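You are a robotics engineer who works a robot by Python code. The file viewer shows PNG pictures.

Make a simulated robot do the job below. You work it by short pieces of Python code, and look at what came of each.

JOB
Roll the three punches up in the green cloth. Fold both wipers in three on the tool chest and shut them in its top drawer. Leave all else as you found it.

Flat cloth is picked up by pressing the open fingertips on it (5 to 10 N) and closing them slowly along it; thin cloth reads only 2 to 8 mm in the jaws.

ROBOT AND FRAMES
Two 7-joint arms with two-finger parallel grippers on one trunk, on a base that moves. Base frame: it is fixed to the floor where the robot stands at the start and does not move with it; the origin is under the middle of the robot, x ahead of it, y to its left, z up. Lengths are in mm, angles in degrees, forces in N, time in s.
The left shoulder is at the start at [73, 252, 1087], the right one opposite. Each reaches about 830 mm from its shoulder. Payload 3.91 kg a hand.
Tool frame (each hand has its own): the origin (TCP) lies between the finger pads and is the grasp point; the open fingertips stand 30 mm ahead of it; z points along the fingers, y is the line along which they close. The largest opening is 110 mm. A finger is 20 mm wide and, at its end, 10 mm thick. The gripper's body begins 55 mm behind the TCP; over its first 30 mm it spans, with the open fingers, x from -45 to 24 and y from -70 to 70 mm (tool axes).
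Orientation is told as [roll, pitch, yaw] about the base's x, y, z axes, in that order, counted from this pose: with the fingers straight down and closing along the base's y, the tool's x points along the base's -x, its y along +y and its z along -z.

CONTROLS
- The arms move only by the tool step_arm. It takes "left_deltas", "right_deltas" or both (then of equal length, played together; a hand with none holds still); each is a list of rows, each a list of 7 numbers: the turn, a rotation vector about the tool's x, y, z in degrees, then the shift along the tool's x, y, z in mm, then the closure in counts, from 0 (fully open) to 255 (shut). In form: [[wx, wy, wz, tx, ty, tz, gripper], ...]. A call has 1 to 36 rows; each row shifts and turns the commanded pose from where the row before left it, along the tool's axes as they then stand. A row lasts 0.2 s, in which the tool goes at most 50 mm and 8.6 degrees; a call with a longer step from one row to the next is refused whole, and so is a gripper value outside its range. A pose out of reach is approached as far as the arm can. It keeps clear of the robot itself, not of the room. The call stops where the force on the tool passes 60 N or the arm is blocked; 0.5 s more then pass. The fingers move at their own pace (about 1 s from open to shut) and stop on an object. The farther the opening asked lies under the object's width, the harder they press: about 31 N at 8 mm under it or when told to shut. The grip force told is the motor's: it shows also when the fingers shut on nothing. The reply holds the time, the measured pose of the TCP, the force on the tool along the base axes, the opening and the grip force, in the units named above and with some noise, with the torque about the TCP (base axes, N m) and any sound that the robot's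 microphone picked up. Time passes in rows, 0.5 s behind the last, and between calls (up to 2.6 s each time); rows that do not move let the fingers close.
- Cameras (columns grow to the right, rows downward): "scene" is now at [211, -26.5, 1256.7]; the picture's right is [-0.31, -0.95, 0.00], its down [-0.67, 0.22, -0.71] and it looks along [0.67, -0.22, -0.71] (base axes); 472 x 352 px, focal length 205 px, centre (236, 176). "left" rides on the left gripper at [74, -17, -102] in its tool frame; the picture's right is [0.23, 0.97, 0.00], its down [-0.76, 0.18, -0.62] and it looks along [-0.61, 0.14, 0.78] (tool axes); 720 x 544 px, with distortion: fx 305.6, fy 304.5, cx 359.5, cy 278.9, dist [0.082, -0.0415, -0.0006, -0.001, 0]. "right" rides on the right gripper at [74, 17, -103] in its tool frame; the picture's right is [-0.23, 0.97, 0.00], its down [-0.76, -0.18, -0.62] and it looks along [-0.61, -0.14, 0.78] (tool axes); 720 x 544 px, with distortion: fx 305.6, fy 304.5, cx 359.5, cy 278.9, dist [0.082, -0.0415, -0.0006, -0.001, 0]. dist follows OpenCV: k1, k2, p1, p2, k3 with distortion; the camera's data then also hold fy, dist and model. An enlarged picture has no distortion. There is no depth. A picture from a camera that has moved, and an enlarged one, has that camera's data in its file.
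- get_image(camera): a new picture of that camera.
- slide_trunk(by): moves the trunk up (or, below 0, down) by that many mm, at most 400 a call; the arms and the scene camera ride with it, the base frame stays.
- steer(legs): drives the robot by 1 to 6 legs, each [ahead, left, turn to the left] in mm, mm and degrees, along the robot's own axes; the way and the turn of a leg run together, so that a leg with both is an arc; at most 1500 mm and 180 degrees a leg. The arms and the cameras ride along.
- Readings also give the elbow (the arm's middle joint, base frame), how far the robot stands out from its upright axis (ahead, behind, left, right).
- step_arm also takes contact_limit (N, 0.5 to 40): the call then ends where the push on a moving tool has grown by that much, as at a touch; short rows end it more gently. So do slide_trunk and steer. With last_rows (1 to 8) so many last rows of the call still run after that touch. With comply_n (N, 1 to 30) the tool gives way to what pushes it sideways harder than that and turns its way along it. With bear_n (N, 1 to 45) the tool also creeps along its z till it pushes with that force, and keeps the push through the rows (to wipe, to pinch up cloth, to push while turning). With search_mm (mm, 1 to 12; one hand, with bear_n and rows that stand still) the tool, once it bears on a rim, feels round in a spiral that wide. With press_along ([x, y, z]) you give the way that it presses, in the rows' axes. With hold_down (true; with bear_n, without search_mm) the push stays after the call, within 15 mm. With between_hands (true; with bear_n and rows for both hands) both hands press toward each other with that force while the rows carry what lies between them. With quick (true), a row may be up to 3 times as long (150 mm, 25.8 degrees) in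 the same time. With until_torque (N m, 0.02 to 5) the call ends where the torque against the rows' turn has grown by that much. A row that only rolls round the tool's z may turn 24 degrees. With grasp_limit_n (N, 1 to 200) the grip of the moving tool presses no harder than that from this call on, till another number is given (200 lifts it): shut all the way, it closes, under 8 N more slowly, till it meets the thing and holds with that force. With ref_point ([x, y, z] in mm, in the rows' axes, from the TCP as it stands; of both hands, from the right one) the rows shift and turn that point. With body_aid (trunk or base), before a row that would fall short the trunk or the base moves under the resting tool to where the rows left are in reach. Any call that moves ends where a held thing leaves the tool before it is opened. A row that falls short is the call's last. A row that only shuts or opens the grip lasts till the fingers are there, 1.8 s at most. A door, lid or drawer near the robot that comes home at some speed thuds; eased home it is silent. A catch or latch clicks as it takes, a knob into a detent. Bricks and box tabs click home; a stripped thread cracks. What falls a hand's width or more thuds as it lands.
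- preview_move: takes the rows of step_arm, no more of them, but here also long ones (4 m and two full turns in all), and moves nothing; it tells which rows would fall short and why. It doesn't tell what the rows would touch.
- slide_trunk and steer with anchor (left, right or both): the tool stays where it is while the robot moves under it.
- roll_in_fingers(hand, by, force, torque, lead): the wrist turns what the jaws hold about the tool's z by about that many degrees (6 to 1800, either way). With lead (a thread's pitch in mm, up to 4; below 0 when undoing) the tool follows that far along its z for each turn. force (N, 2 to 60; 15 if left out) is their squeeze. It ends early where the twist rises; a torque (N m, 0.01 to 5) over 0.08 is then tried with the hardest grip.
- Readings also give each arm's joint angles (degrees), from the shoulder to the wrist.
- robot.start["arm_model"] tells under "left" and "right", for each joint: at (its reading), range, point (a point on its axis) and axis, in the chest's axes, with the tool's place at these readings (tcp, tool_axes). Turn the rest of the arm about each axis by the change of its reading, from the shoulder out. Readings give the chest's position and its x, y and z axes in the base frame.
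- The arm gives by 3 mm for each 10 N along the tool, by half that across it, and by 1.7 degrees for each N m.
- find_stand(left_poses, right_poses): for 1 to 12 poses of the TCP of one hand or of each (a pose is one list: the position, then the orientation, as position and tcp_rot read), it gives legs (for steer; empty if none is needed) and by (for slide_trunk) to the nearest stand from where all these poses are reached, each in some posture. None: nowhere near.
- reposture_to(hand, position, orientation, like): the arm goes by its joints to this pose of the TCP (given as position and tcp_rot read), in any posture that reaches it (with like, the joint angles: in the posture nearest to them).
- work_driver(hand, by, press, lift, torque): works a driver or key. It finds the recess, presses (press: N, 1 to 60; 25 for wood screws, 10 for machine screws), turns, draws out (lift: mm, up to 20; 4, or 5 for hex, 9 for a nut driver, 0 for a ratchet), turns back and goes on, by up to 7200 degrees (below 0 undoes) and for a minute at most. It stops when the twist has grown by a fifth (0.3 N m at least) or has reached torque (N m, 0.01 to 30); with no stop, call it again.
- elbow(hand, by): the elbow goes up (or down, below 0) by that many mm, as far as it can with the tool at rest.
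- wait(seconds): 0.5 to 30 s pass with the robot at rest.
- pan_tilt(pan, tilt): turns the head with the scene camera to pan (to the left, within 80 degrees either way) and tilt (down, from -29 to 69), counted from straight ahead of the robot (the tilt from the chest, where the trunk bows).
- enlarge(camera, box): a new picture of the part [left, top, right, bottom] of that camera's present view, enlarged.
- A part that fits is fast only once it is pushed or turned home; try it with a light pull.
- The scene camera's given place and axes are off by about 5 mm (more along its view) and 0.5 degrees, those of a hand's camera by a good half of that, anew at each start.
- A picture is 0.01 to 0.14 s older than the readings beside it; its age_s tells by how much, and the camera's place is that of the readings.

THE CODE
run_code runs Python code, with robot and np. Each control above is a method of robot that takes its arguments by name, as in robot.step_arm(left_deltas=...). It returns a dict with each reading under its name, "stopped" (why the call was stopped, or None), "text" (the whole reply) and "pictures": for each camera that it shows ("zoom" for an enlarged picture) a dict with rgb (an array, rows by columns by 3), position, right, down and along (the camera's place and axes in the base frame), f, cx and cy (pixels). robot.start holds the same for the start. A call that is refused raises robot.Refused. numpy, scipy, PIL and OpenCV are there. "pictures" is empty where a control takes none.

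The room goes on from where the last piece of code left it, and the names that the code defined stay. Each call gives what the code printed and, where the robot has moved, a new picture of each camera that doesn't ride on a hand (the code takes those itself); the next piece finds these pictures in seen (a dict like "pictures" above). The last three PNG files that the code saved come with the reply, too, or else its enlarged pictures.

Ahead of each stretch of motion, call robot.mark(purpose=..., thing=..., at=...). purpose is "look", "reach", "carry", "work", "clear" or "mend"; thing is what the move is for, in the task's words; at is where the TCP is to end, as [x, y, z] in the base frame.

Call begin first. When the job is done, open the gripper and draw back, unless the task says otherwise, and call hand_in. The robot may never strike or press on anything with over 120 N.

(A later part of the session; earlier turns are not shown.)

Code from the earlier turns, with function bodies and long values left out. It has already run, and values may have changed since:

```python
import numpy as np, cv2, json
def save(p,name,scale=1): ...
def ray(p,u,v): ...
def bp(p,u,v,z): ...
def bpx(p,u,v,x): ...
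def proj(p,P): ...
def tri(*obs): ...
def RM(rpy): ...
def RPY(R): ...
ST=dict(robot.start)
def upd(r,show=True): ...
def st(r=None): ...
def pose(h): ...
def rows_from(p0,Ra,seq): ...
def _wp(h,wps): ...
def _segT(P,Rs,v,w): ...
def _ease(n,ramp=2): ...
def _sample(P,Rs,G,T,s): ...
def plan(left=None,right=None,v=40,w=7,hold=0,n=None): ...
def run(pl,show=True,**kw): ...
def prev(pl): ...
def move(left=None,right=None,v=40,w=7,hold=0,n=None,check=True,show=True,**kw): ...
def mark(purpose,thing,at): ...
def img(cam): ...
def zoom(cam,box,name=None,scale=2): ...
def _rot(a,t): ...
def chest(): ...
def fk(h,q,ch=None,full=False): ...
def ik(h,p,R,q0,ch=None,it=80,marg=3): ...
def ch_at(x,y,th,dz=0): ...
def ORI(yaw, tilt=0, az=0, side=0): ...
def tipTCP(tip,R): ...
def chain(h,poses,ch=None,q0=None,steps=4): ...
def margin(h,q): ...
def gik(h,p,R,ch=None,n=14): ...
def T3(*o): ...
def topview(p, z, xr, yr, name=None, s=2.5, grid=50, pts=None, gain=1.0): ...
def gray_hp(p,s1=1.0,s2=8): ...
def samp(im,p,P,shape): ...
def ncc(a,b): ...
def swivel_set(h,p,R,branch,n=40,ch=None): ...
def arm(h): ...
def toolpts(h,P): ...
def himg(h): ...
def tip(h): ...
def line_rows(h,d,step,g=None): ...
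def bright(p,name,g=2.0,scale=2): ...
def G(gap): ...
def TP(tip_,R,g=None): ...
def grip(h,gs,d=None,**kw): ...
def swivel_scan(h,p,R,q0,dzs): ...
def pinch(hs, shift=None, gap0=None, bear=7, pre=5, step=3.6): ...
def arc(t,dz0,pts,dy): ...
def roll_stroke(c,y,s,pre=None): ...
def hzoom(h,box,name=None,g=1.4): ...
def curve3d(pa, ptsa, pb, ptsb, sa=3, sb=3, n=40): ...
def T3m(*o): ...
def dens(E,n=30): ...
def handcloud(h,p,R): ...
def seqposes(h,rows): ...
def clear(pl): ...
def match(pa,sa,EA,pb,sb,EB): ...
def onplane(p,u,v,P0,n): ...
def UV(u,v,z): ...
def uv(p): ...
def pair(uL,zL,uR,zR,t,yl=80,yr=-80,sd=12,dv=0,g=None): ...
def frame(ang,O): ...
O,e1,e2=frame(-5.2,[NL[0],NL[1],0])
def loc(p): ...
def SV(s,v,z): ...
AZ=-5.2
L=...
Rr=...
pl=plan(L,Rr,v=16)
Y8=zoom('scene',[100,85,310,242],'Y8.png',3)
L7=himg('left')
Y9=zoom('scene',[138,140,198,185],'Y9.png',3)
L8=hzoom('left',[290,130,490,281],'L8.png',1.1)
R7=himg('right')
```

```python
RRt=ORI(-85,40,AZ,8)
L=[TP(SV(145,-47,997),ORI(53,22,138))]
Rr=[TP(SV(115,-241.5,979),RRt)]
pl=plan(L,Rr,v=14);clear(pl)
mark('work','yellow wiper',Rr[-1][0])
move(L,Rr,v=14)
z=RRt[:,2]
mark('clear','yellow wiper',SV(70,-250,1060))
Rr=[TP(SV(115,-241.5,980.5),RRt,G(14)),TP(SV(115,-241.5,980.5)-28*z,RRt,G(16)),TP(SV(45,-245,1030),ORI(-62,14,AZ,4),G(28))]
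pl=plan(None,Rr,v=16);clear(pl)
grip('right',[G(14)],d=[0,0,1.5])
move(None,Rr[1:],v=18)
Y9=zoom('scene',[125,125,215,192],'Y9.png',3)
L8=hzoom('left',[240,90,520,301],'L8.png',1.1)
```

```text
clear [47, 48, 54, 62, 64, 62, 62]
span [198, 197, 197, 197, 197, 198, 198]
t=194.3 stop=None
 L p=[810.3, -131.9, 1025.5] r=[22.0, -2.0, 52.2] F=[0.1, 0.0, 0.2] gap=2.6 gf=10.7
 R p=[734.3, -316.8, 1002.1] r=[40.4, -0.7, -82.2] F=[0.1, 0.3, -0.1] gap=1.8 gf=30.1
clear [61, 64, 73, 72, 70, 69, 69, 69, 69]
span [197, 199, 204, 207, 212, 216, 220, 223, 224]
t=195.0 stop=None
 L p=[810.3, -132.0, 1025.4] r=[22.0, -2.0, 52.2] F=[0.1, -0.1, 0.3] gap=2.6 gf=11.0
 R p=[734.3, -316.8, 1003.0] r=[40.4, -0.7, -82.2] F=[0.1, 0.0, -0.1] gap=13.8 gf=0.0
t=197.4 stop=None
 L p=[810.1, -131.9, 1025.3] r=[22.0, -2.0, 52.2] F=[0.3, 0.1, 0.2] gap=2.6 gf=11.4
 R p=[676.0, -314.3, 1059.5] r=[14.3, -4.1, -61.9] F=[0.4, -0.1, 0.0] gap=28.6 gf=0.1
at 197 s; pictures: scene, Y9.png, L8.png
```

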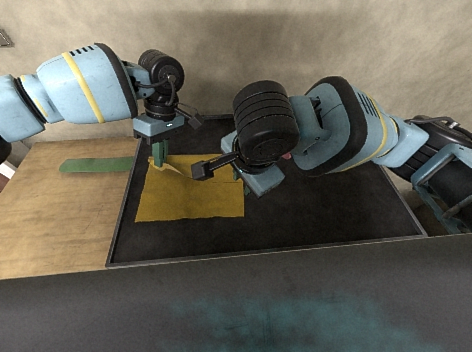

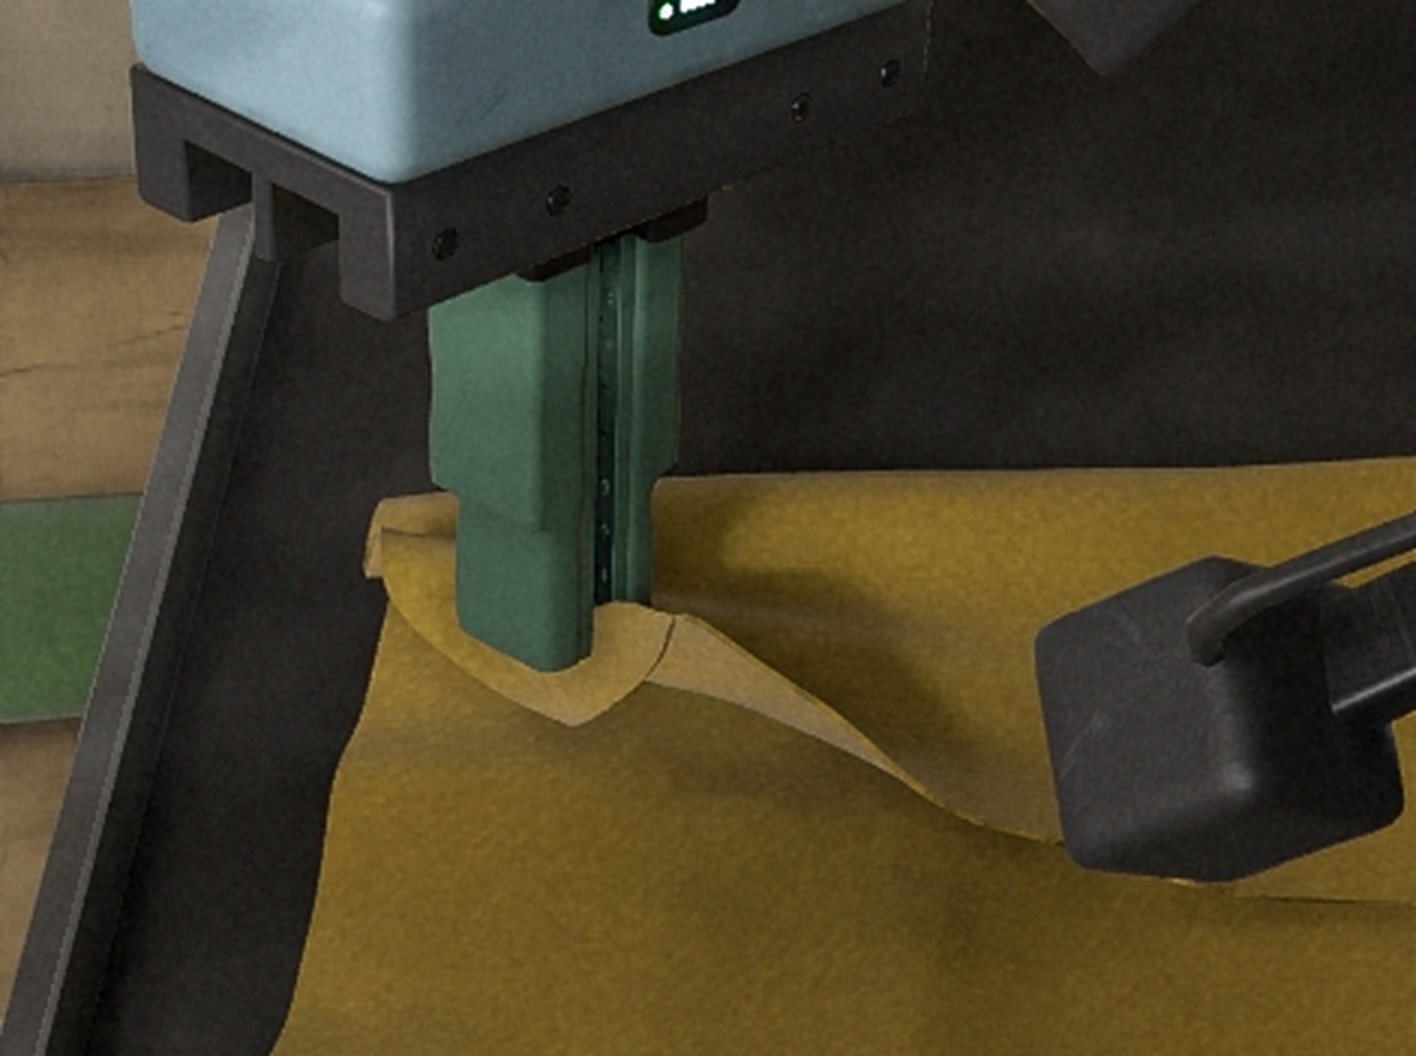

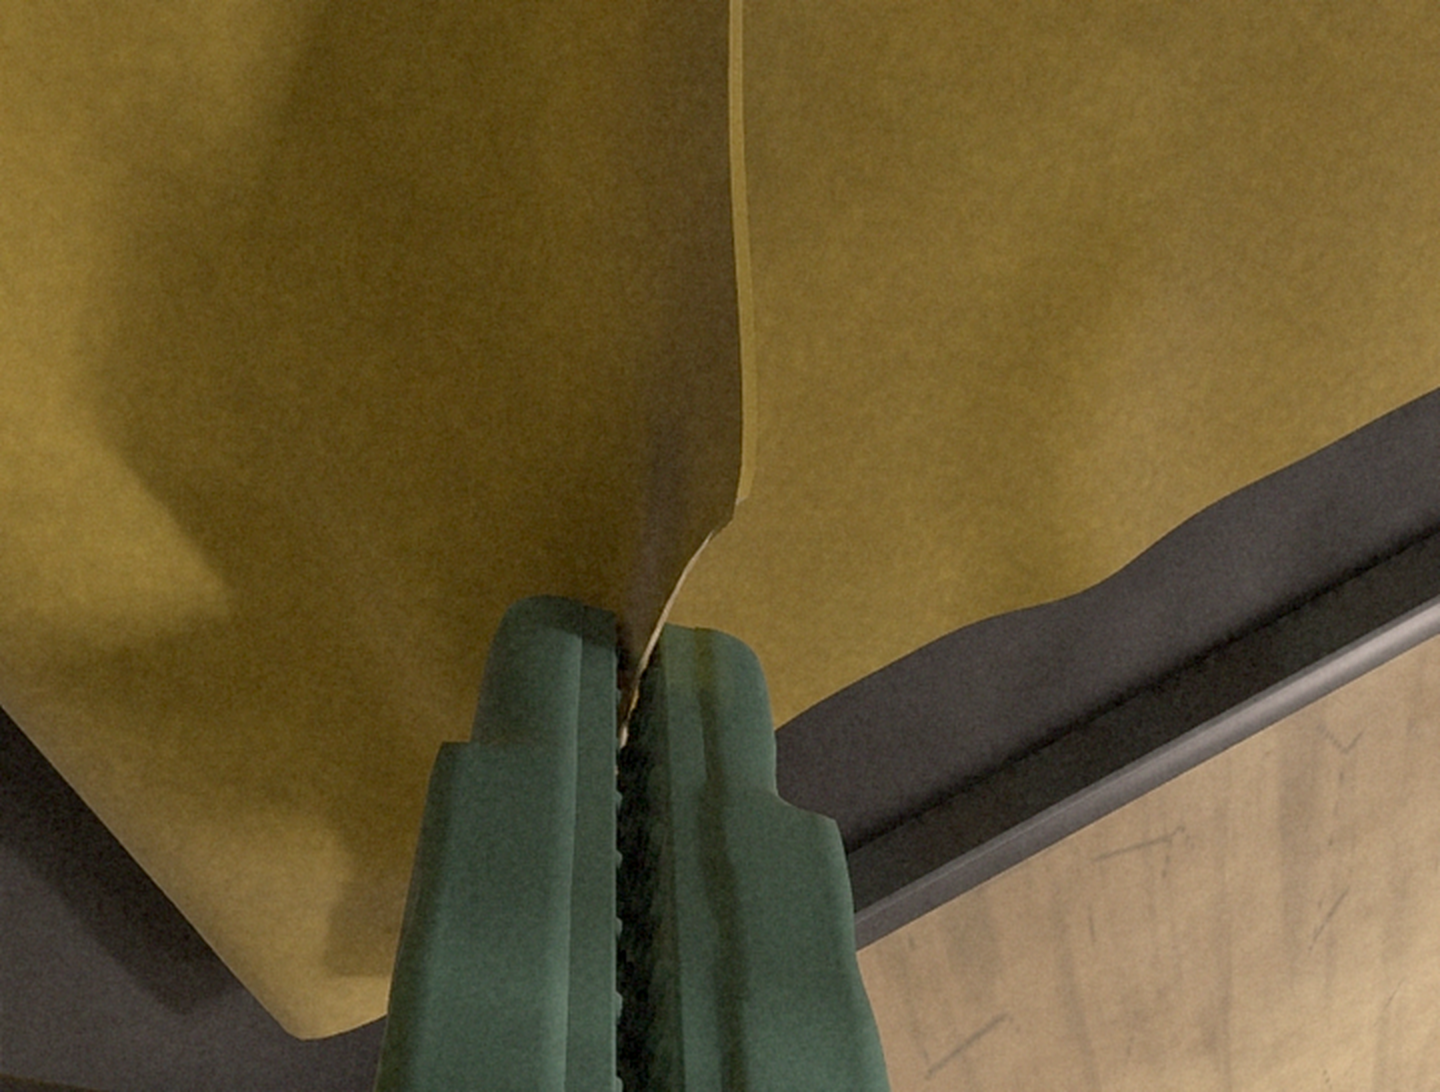

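```python
L=[TP(SV(142,-45,988),ORI(52,36,138)),TP(SV(146,-49.5,976.5),ORI(52,34,138))]
pl=plan(L,None,v=8);clear(pl)
mark('work','yellow wiper',L[-1][0])
move(L,None,v=8)
Y9=zoom('scene',[125,125,215,192],'Y9.png',3)
L8=hzoom('left',[240,90,520,301],'L8.png',1.1)
```

```text
clear [72, 76, 82, 85, 85, 86]
span [225, 226, 227, 227, 227, 227]
t=199.1 stop=None
 L p=[814.8, -136.8, 1002.0] r=[33.9, -2.3, 51.5] F=[0.2, 0.1, 0.2] gap=2.6 gf=10.9
 R p=[676.0, -314.0, 1059.8] r=[14.3, -4.1, -61.9] F=[0.1, -0.1, -0.1] gap=28.6 gf=0.0
at 199 s; pictures: scene, Y9.png, L8.png
```

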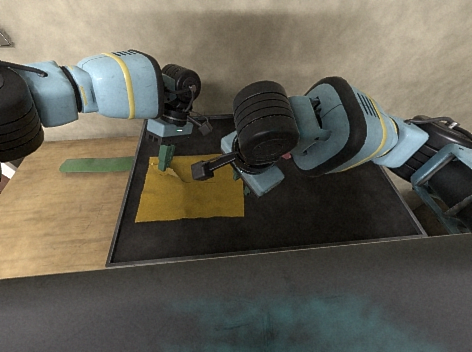

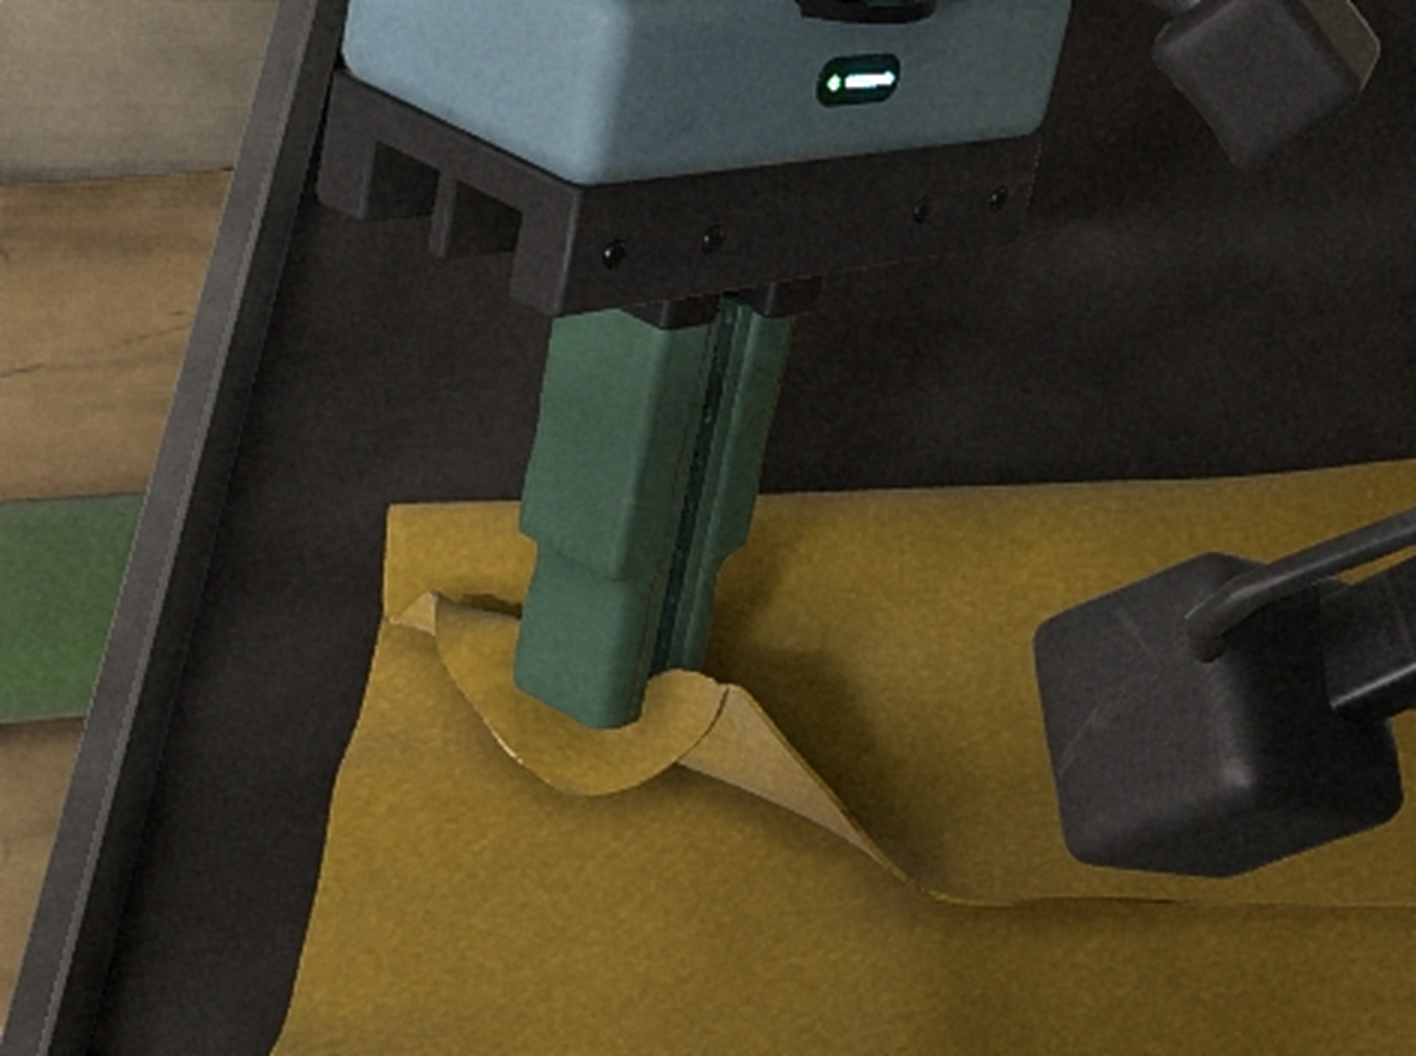

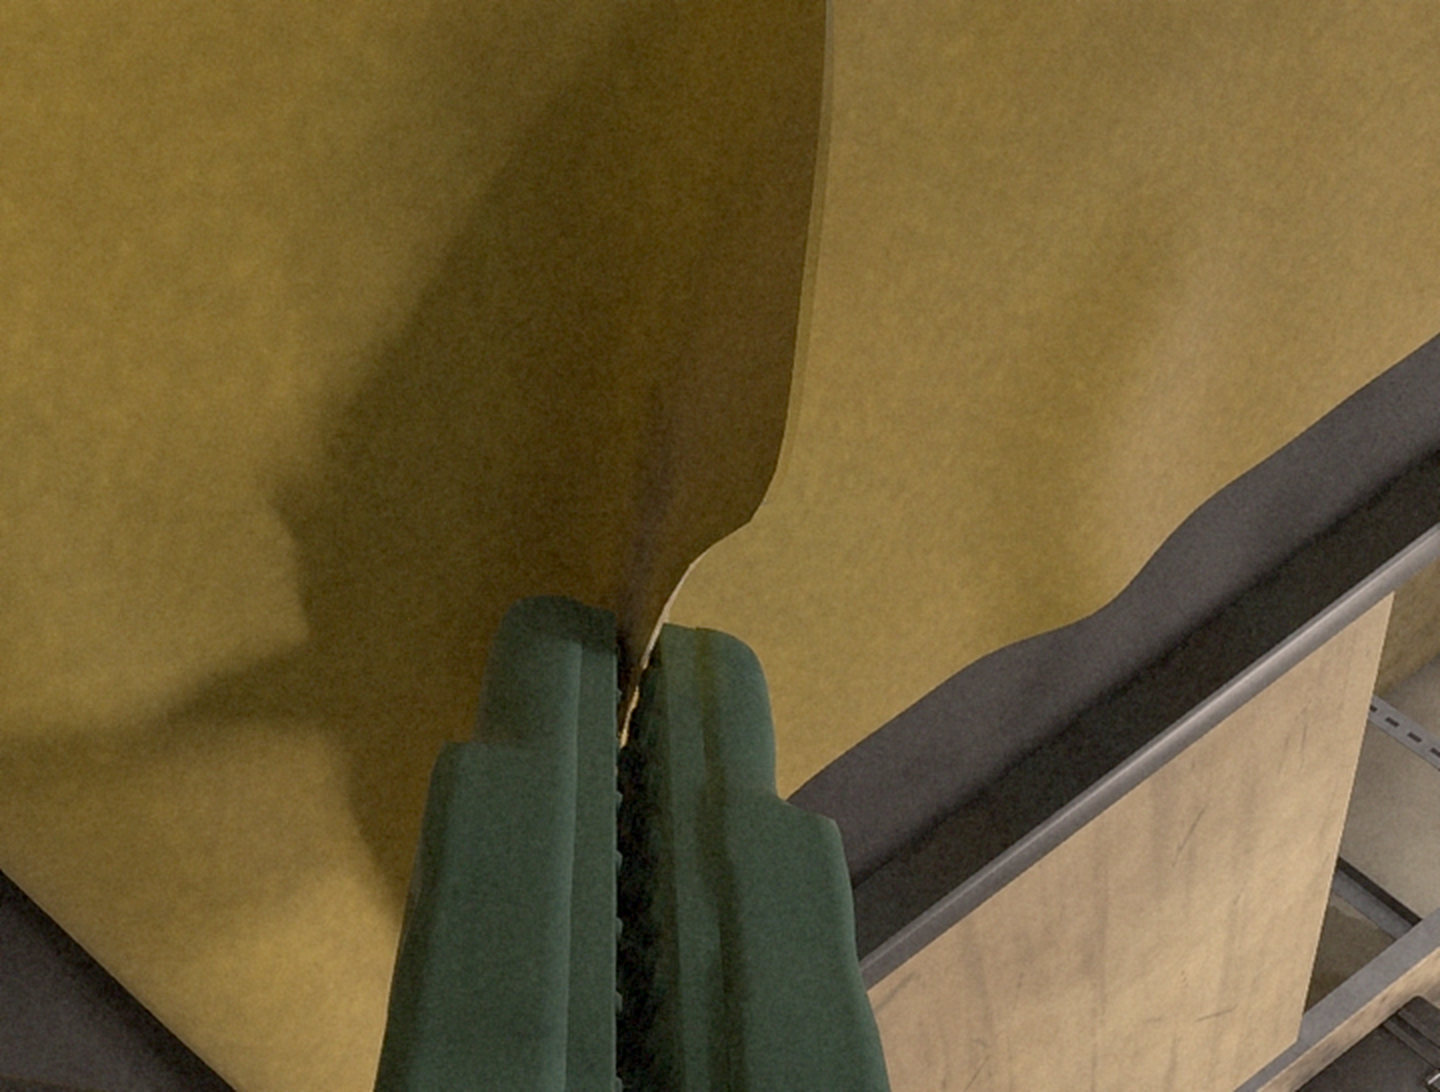

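```python
mark('clear','yellow wiper',SV(140,-44,1005))
move([TP(SV(141,-44.5,979),ORI(52,22,138),G(18))],None,v=8,hold=1)
Y9=zoom('scene',[125,125,215,192],'Y9.png',3)
L8=hzoom('left',[240,90,520,301],'L8.png',1.1)
```

```text
t=200.4 stop=None
 L p=[805.8, -129.0, 1005.7] r=[22.0, -1.3, 51.8] F=[0.0, -0.3, -0.2] gap=17.2 gf=0.1
 R p=[676.1, -314.2, 1059.3] r=[14.3, -4.0, -61.9] F=[0.0, 0.0, 0.0] gap=28.6 gf=0.1
at 200 s; pictures: scene, Y9.png, L8.png
```

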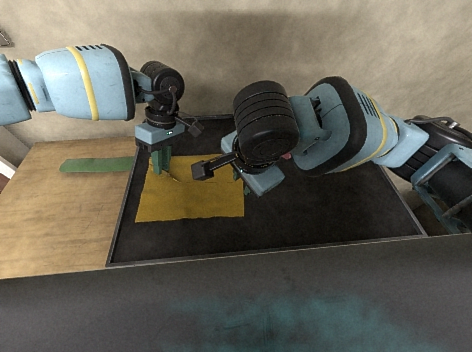

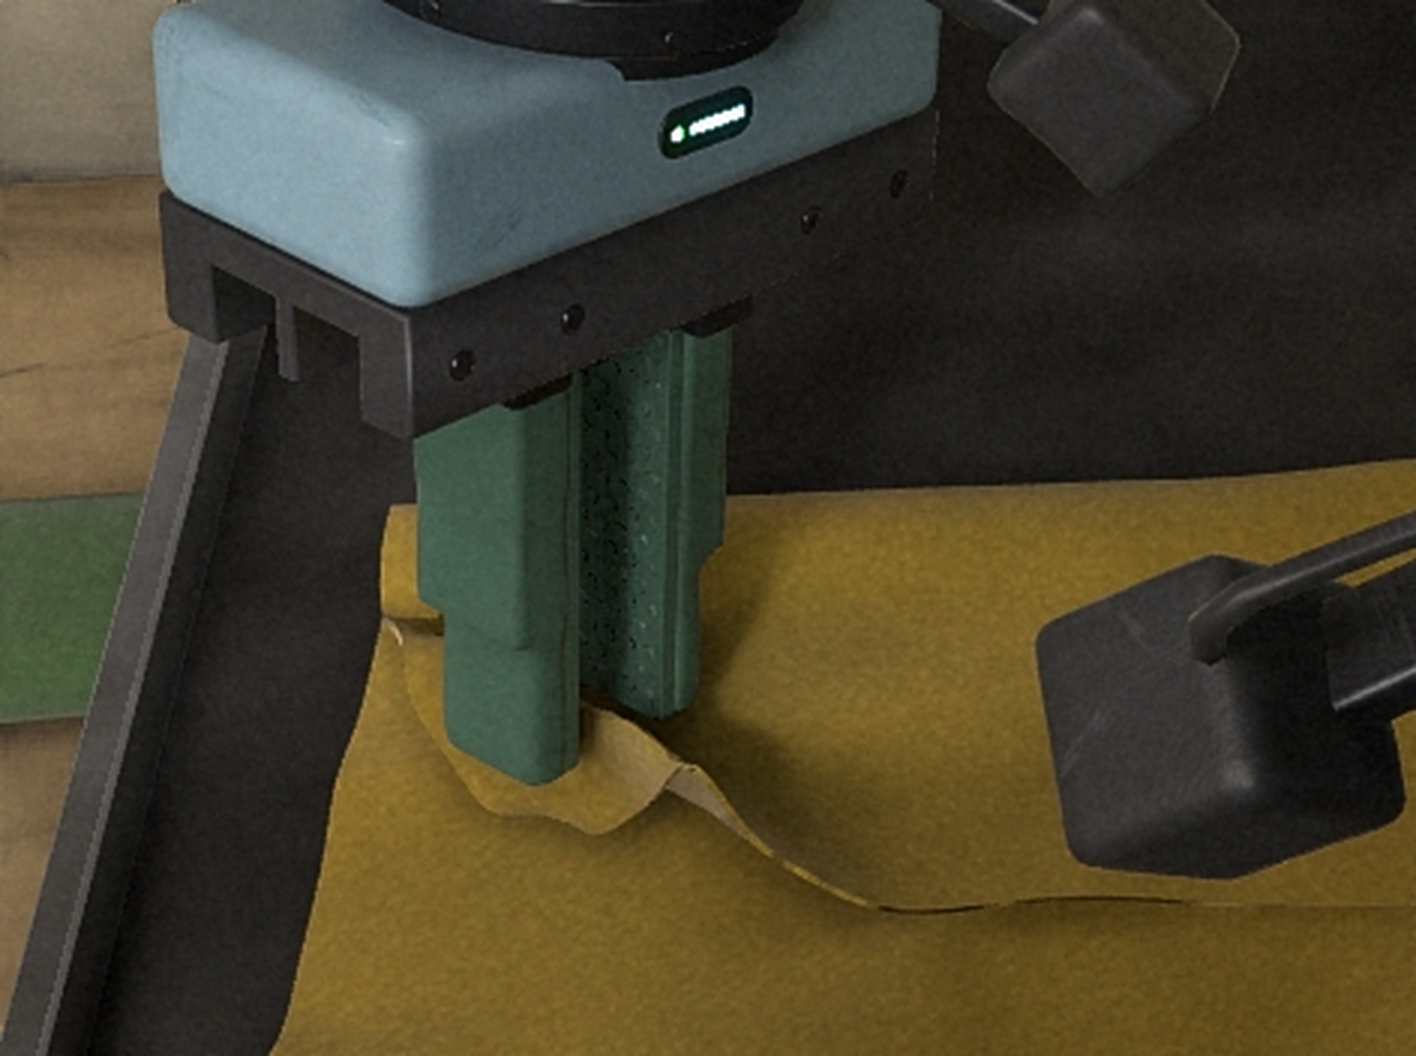

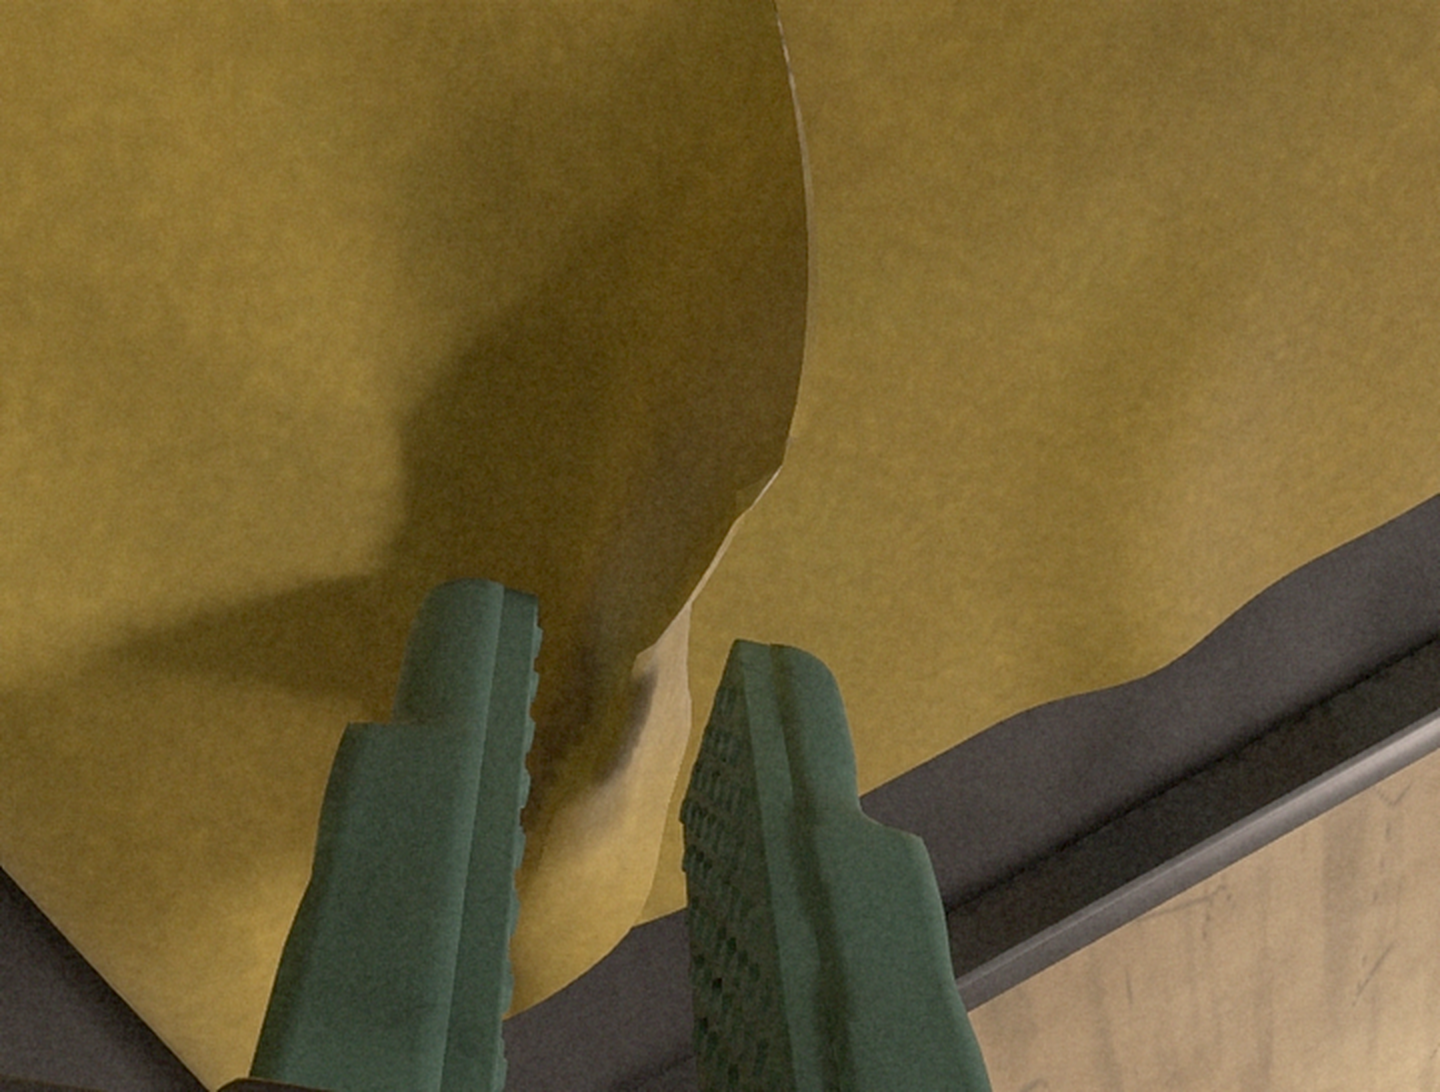

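```python
p,R=pose('left');g=ST['left_finger_gap']
for sy in(1,-1):
    q=p+R@np.array([9,sy*g/2,30]);print(sy,loc(q),(proj(Y9,q)*3).round(),(proj(L8,q)*2).round())
for a,b in[((785,465),(690,765)),((640,655),(610,708)),((690,600),(640,735))]:
    X=T3m((L8,2,*a),(Y9,3,*b));print(loc(X[0]),X[1])
for q in[(597,833),(490,810),(410,700),(385,620),(387,507),(880,908),(1400,905),(730,492),(1400,460)]: print(q,loc(bp(Y9,q[0]/3,q[1]/3,969)))
```

```text
1 [129.1 -48.2 980.9] [604. 751.] [733. 650.]
-1 [142.6 -56.8 974.5] [678. 709.] [549. 610.]
[121.5 -65.7 985.4] [1.0, 1.0]
[137.6 -49.4 979.8] [2.0, 2.0]
[131.6 -54.6 981. ] [0.9, 0.9]
(597, 833) [121.1 -45.  969. ]
(490, 810) [126.8 -26.1 969. ]
(410, 700) [151.3  -8.  969. ]
(385, 620) [169.6  -0.1 969. ]
(387, 507) [196.3   4.8 969. ]
(880, 908) [103.4 -94.3 969. ]
(1400, 905) [  99.9 -180.2  969. ]
(730, 492) [197.  -56.9 969. ]
(1400, 460) [ 199.  -178.7  969. ]
at 200 s; pictures: none, as the robot has not moved
```

```python
RV=ORI(48)
dout=RV[:,1]
c=SV(139.5,-50,967.6)
mark('work','yellow wiper',c+[0,0,30])
move([TP(c+[0,0,8],RV,G(18)),TP(c,RV,G(18))],None,v=8)
rows=[]
p,R=pose('left')
for i in range(5): rows.append([0,0,0,*map(float,R.T@(dout*3.2)),float(G(18+6.4*(i+1)))])
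run({'left_deltas':rows})
Y9=zoom('scene',[125,125,215,192],'Y9.png',3)
L8=hzoom('left',[240,90,520,301],'L8.png',1.1)
```

```text
t=202.1 stop=None
 L p=[795.6, -126.6, 997.6] r=[0.1, -0.4, 48.2] F=[-0.1, 0.0, 0.6] gap=17.2 gf=0.1
 R p=[676.2, -314.3, 1059.3] r=[14.3, -4.0, -61.9] F=[0.0, -0.2, 0.0] gap=28.6 gf=0.0
t=203.4 stop=None
 L p=[783.8, -115.8, 997.5] r=[0.0, -0.4, 48.2] F=[0.0, 0.3, 0.1] gap=49.1 gf=0.1
 R p=[676.1, -314.2, 1059.3] r=[14.3, -4.0, -61.9] F=[0.3, -0.1, 0.1] gap=28.6 gf=0.1
at 203 s; pictures: scene, Y9.png, L8.png
```

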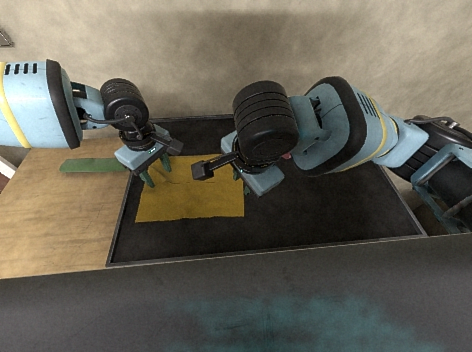

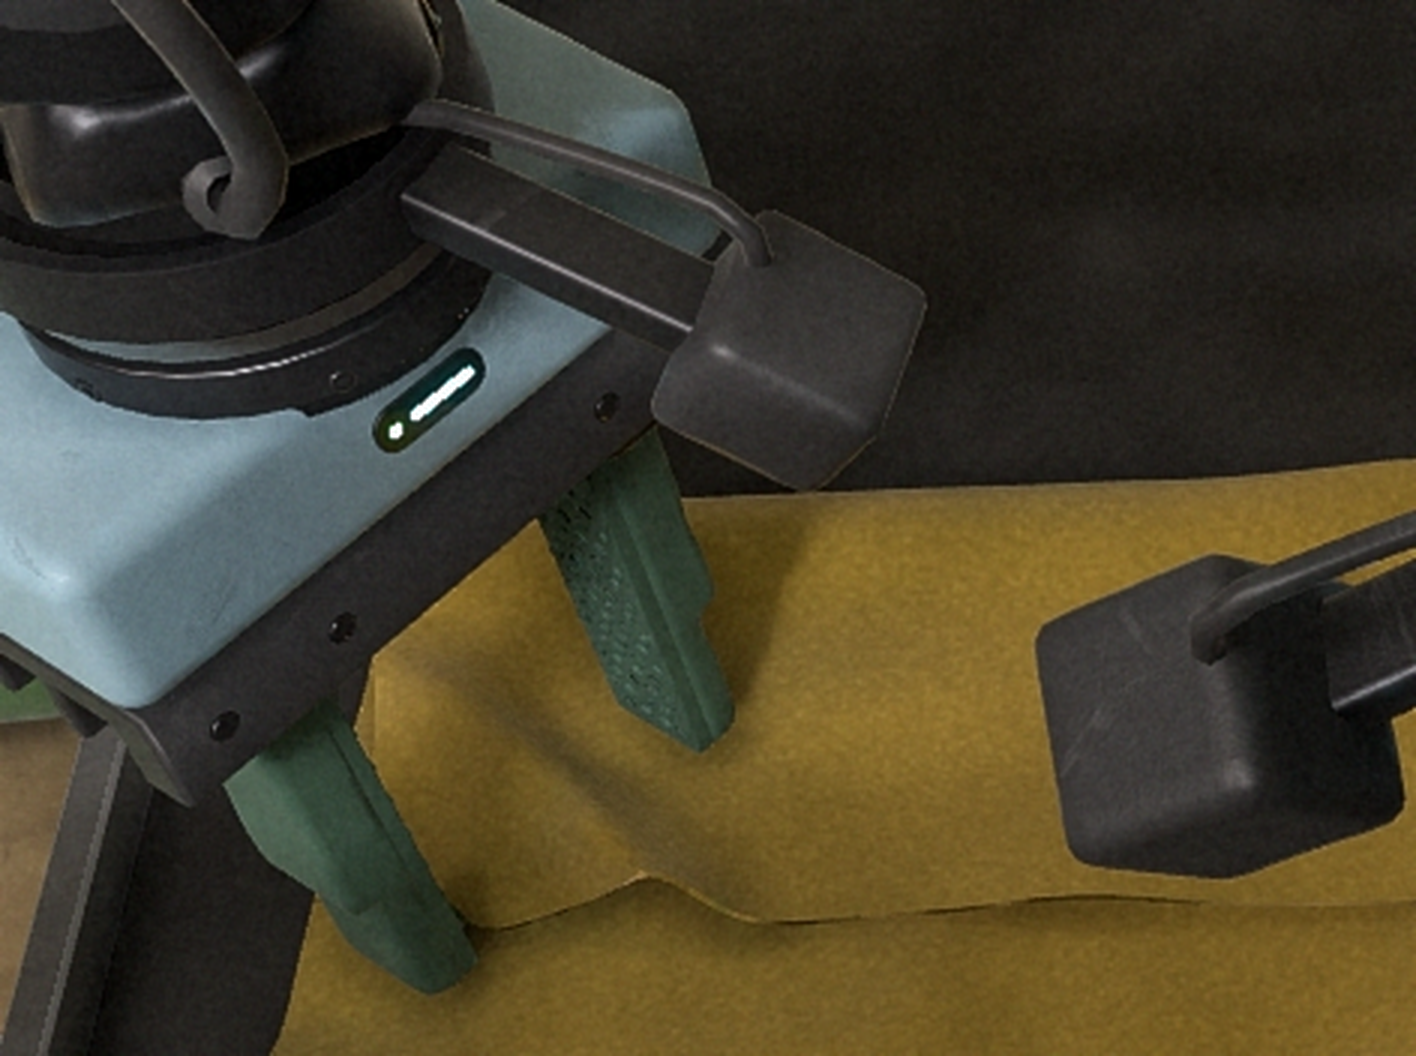

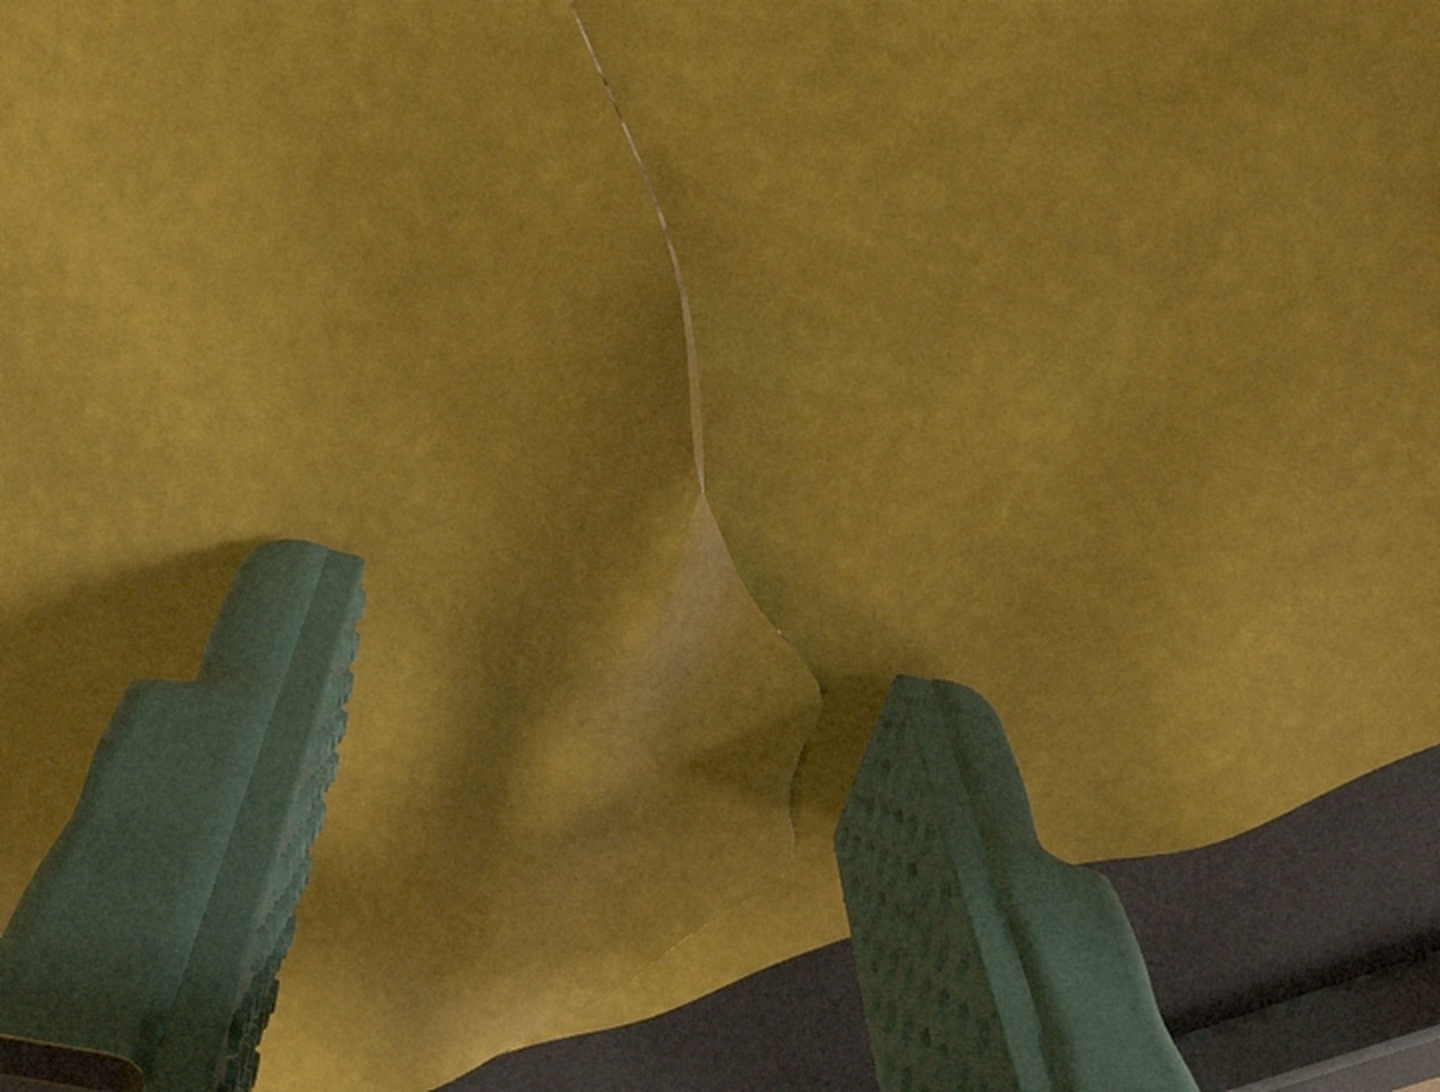

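```python
RL2=ORI(40);RR2=ORI(-50)
L=[TP(SV(118,-36,990),ORI(47),G(44)),TP(SV(60,-25,998),ORI(43),G(32)),TP(SV(21,-21,985),RL2,G(28))]
Rr=[TP(SV(38,-240,1016),ORI(-58,9,AZ,3),G(28)),TP(SV(26,-234,999),ORI(-53,3,AZ,1),G(28)),TP(SV(19,-231,985),RR2,G(28))]
pl=plan(L,Rr,v=22);clear(pl)
mark('reach','yellow wiper',L[-1][0])
move(L,Rr,v=22)
Y8=zoom('scene',[100,115,310,272],'Y8.png',3)
L8=hzoom('left',[240,90,520,301],'L8.png',1.1)
R8=hzoom('right',[200,90,480,301],'R8.png',1.2)
```

```text
clear [56, 51, 46, 47, 35, 24, 16, 14]
span [226, 221, 218, 214, 212, 210, 210, 210]
t=205.5 stop=None
 L p=[680.7, -86.4, 1015.4] r=[0.3, 0.3, 40.0] F=[0.1, 0.3, 0.4] gap=28.3 gf=0.0
 R p=[660.1, -295.8, 1015.2] r=[0.2, -0.2, -50.2] F=[0.1, 0.0, 0.1] gap=28.6 gf=0.0
at 205 s; pictures: scene, Y8.png, L8.png, R8.png
```

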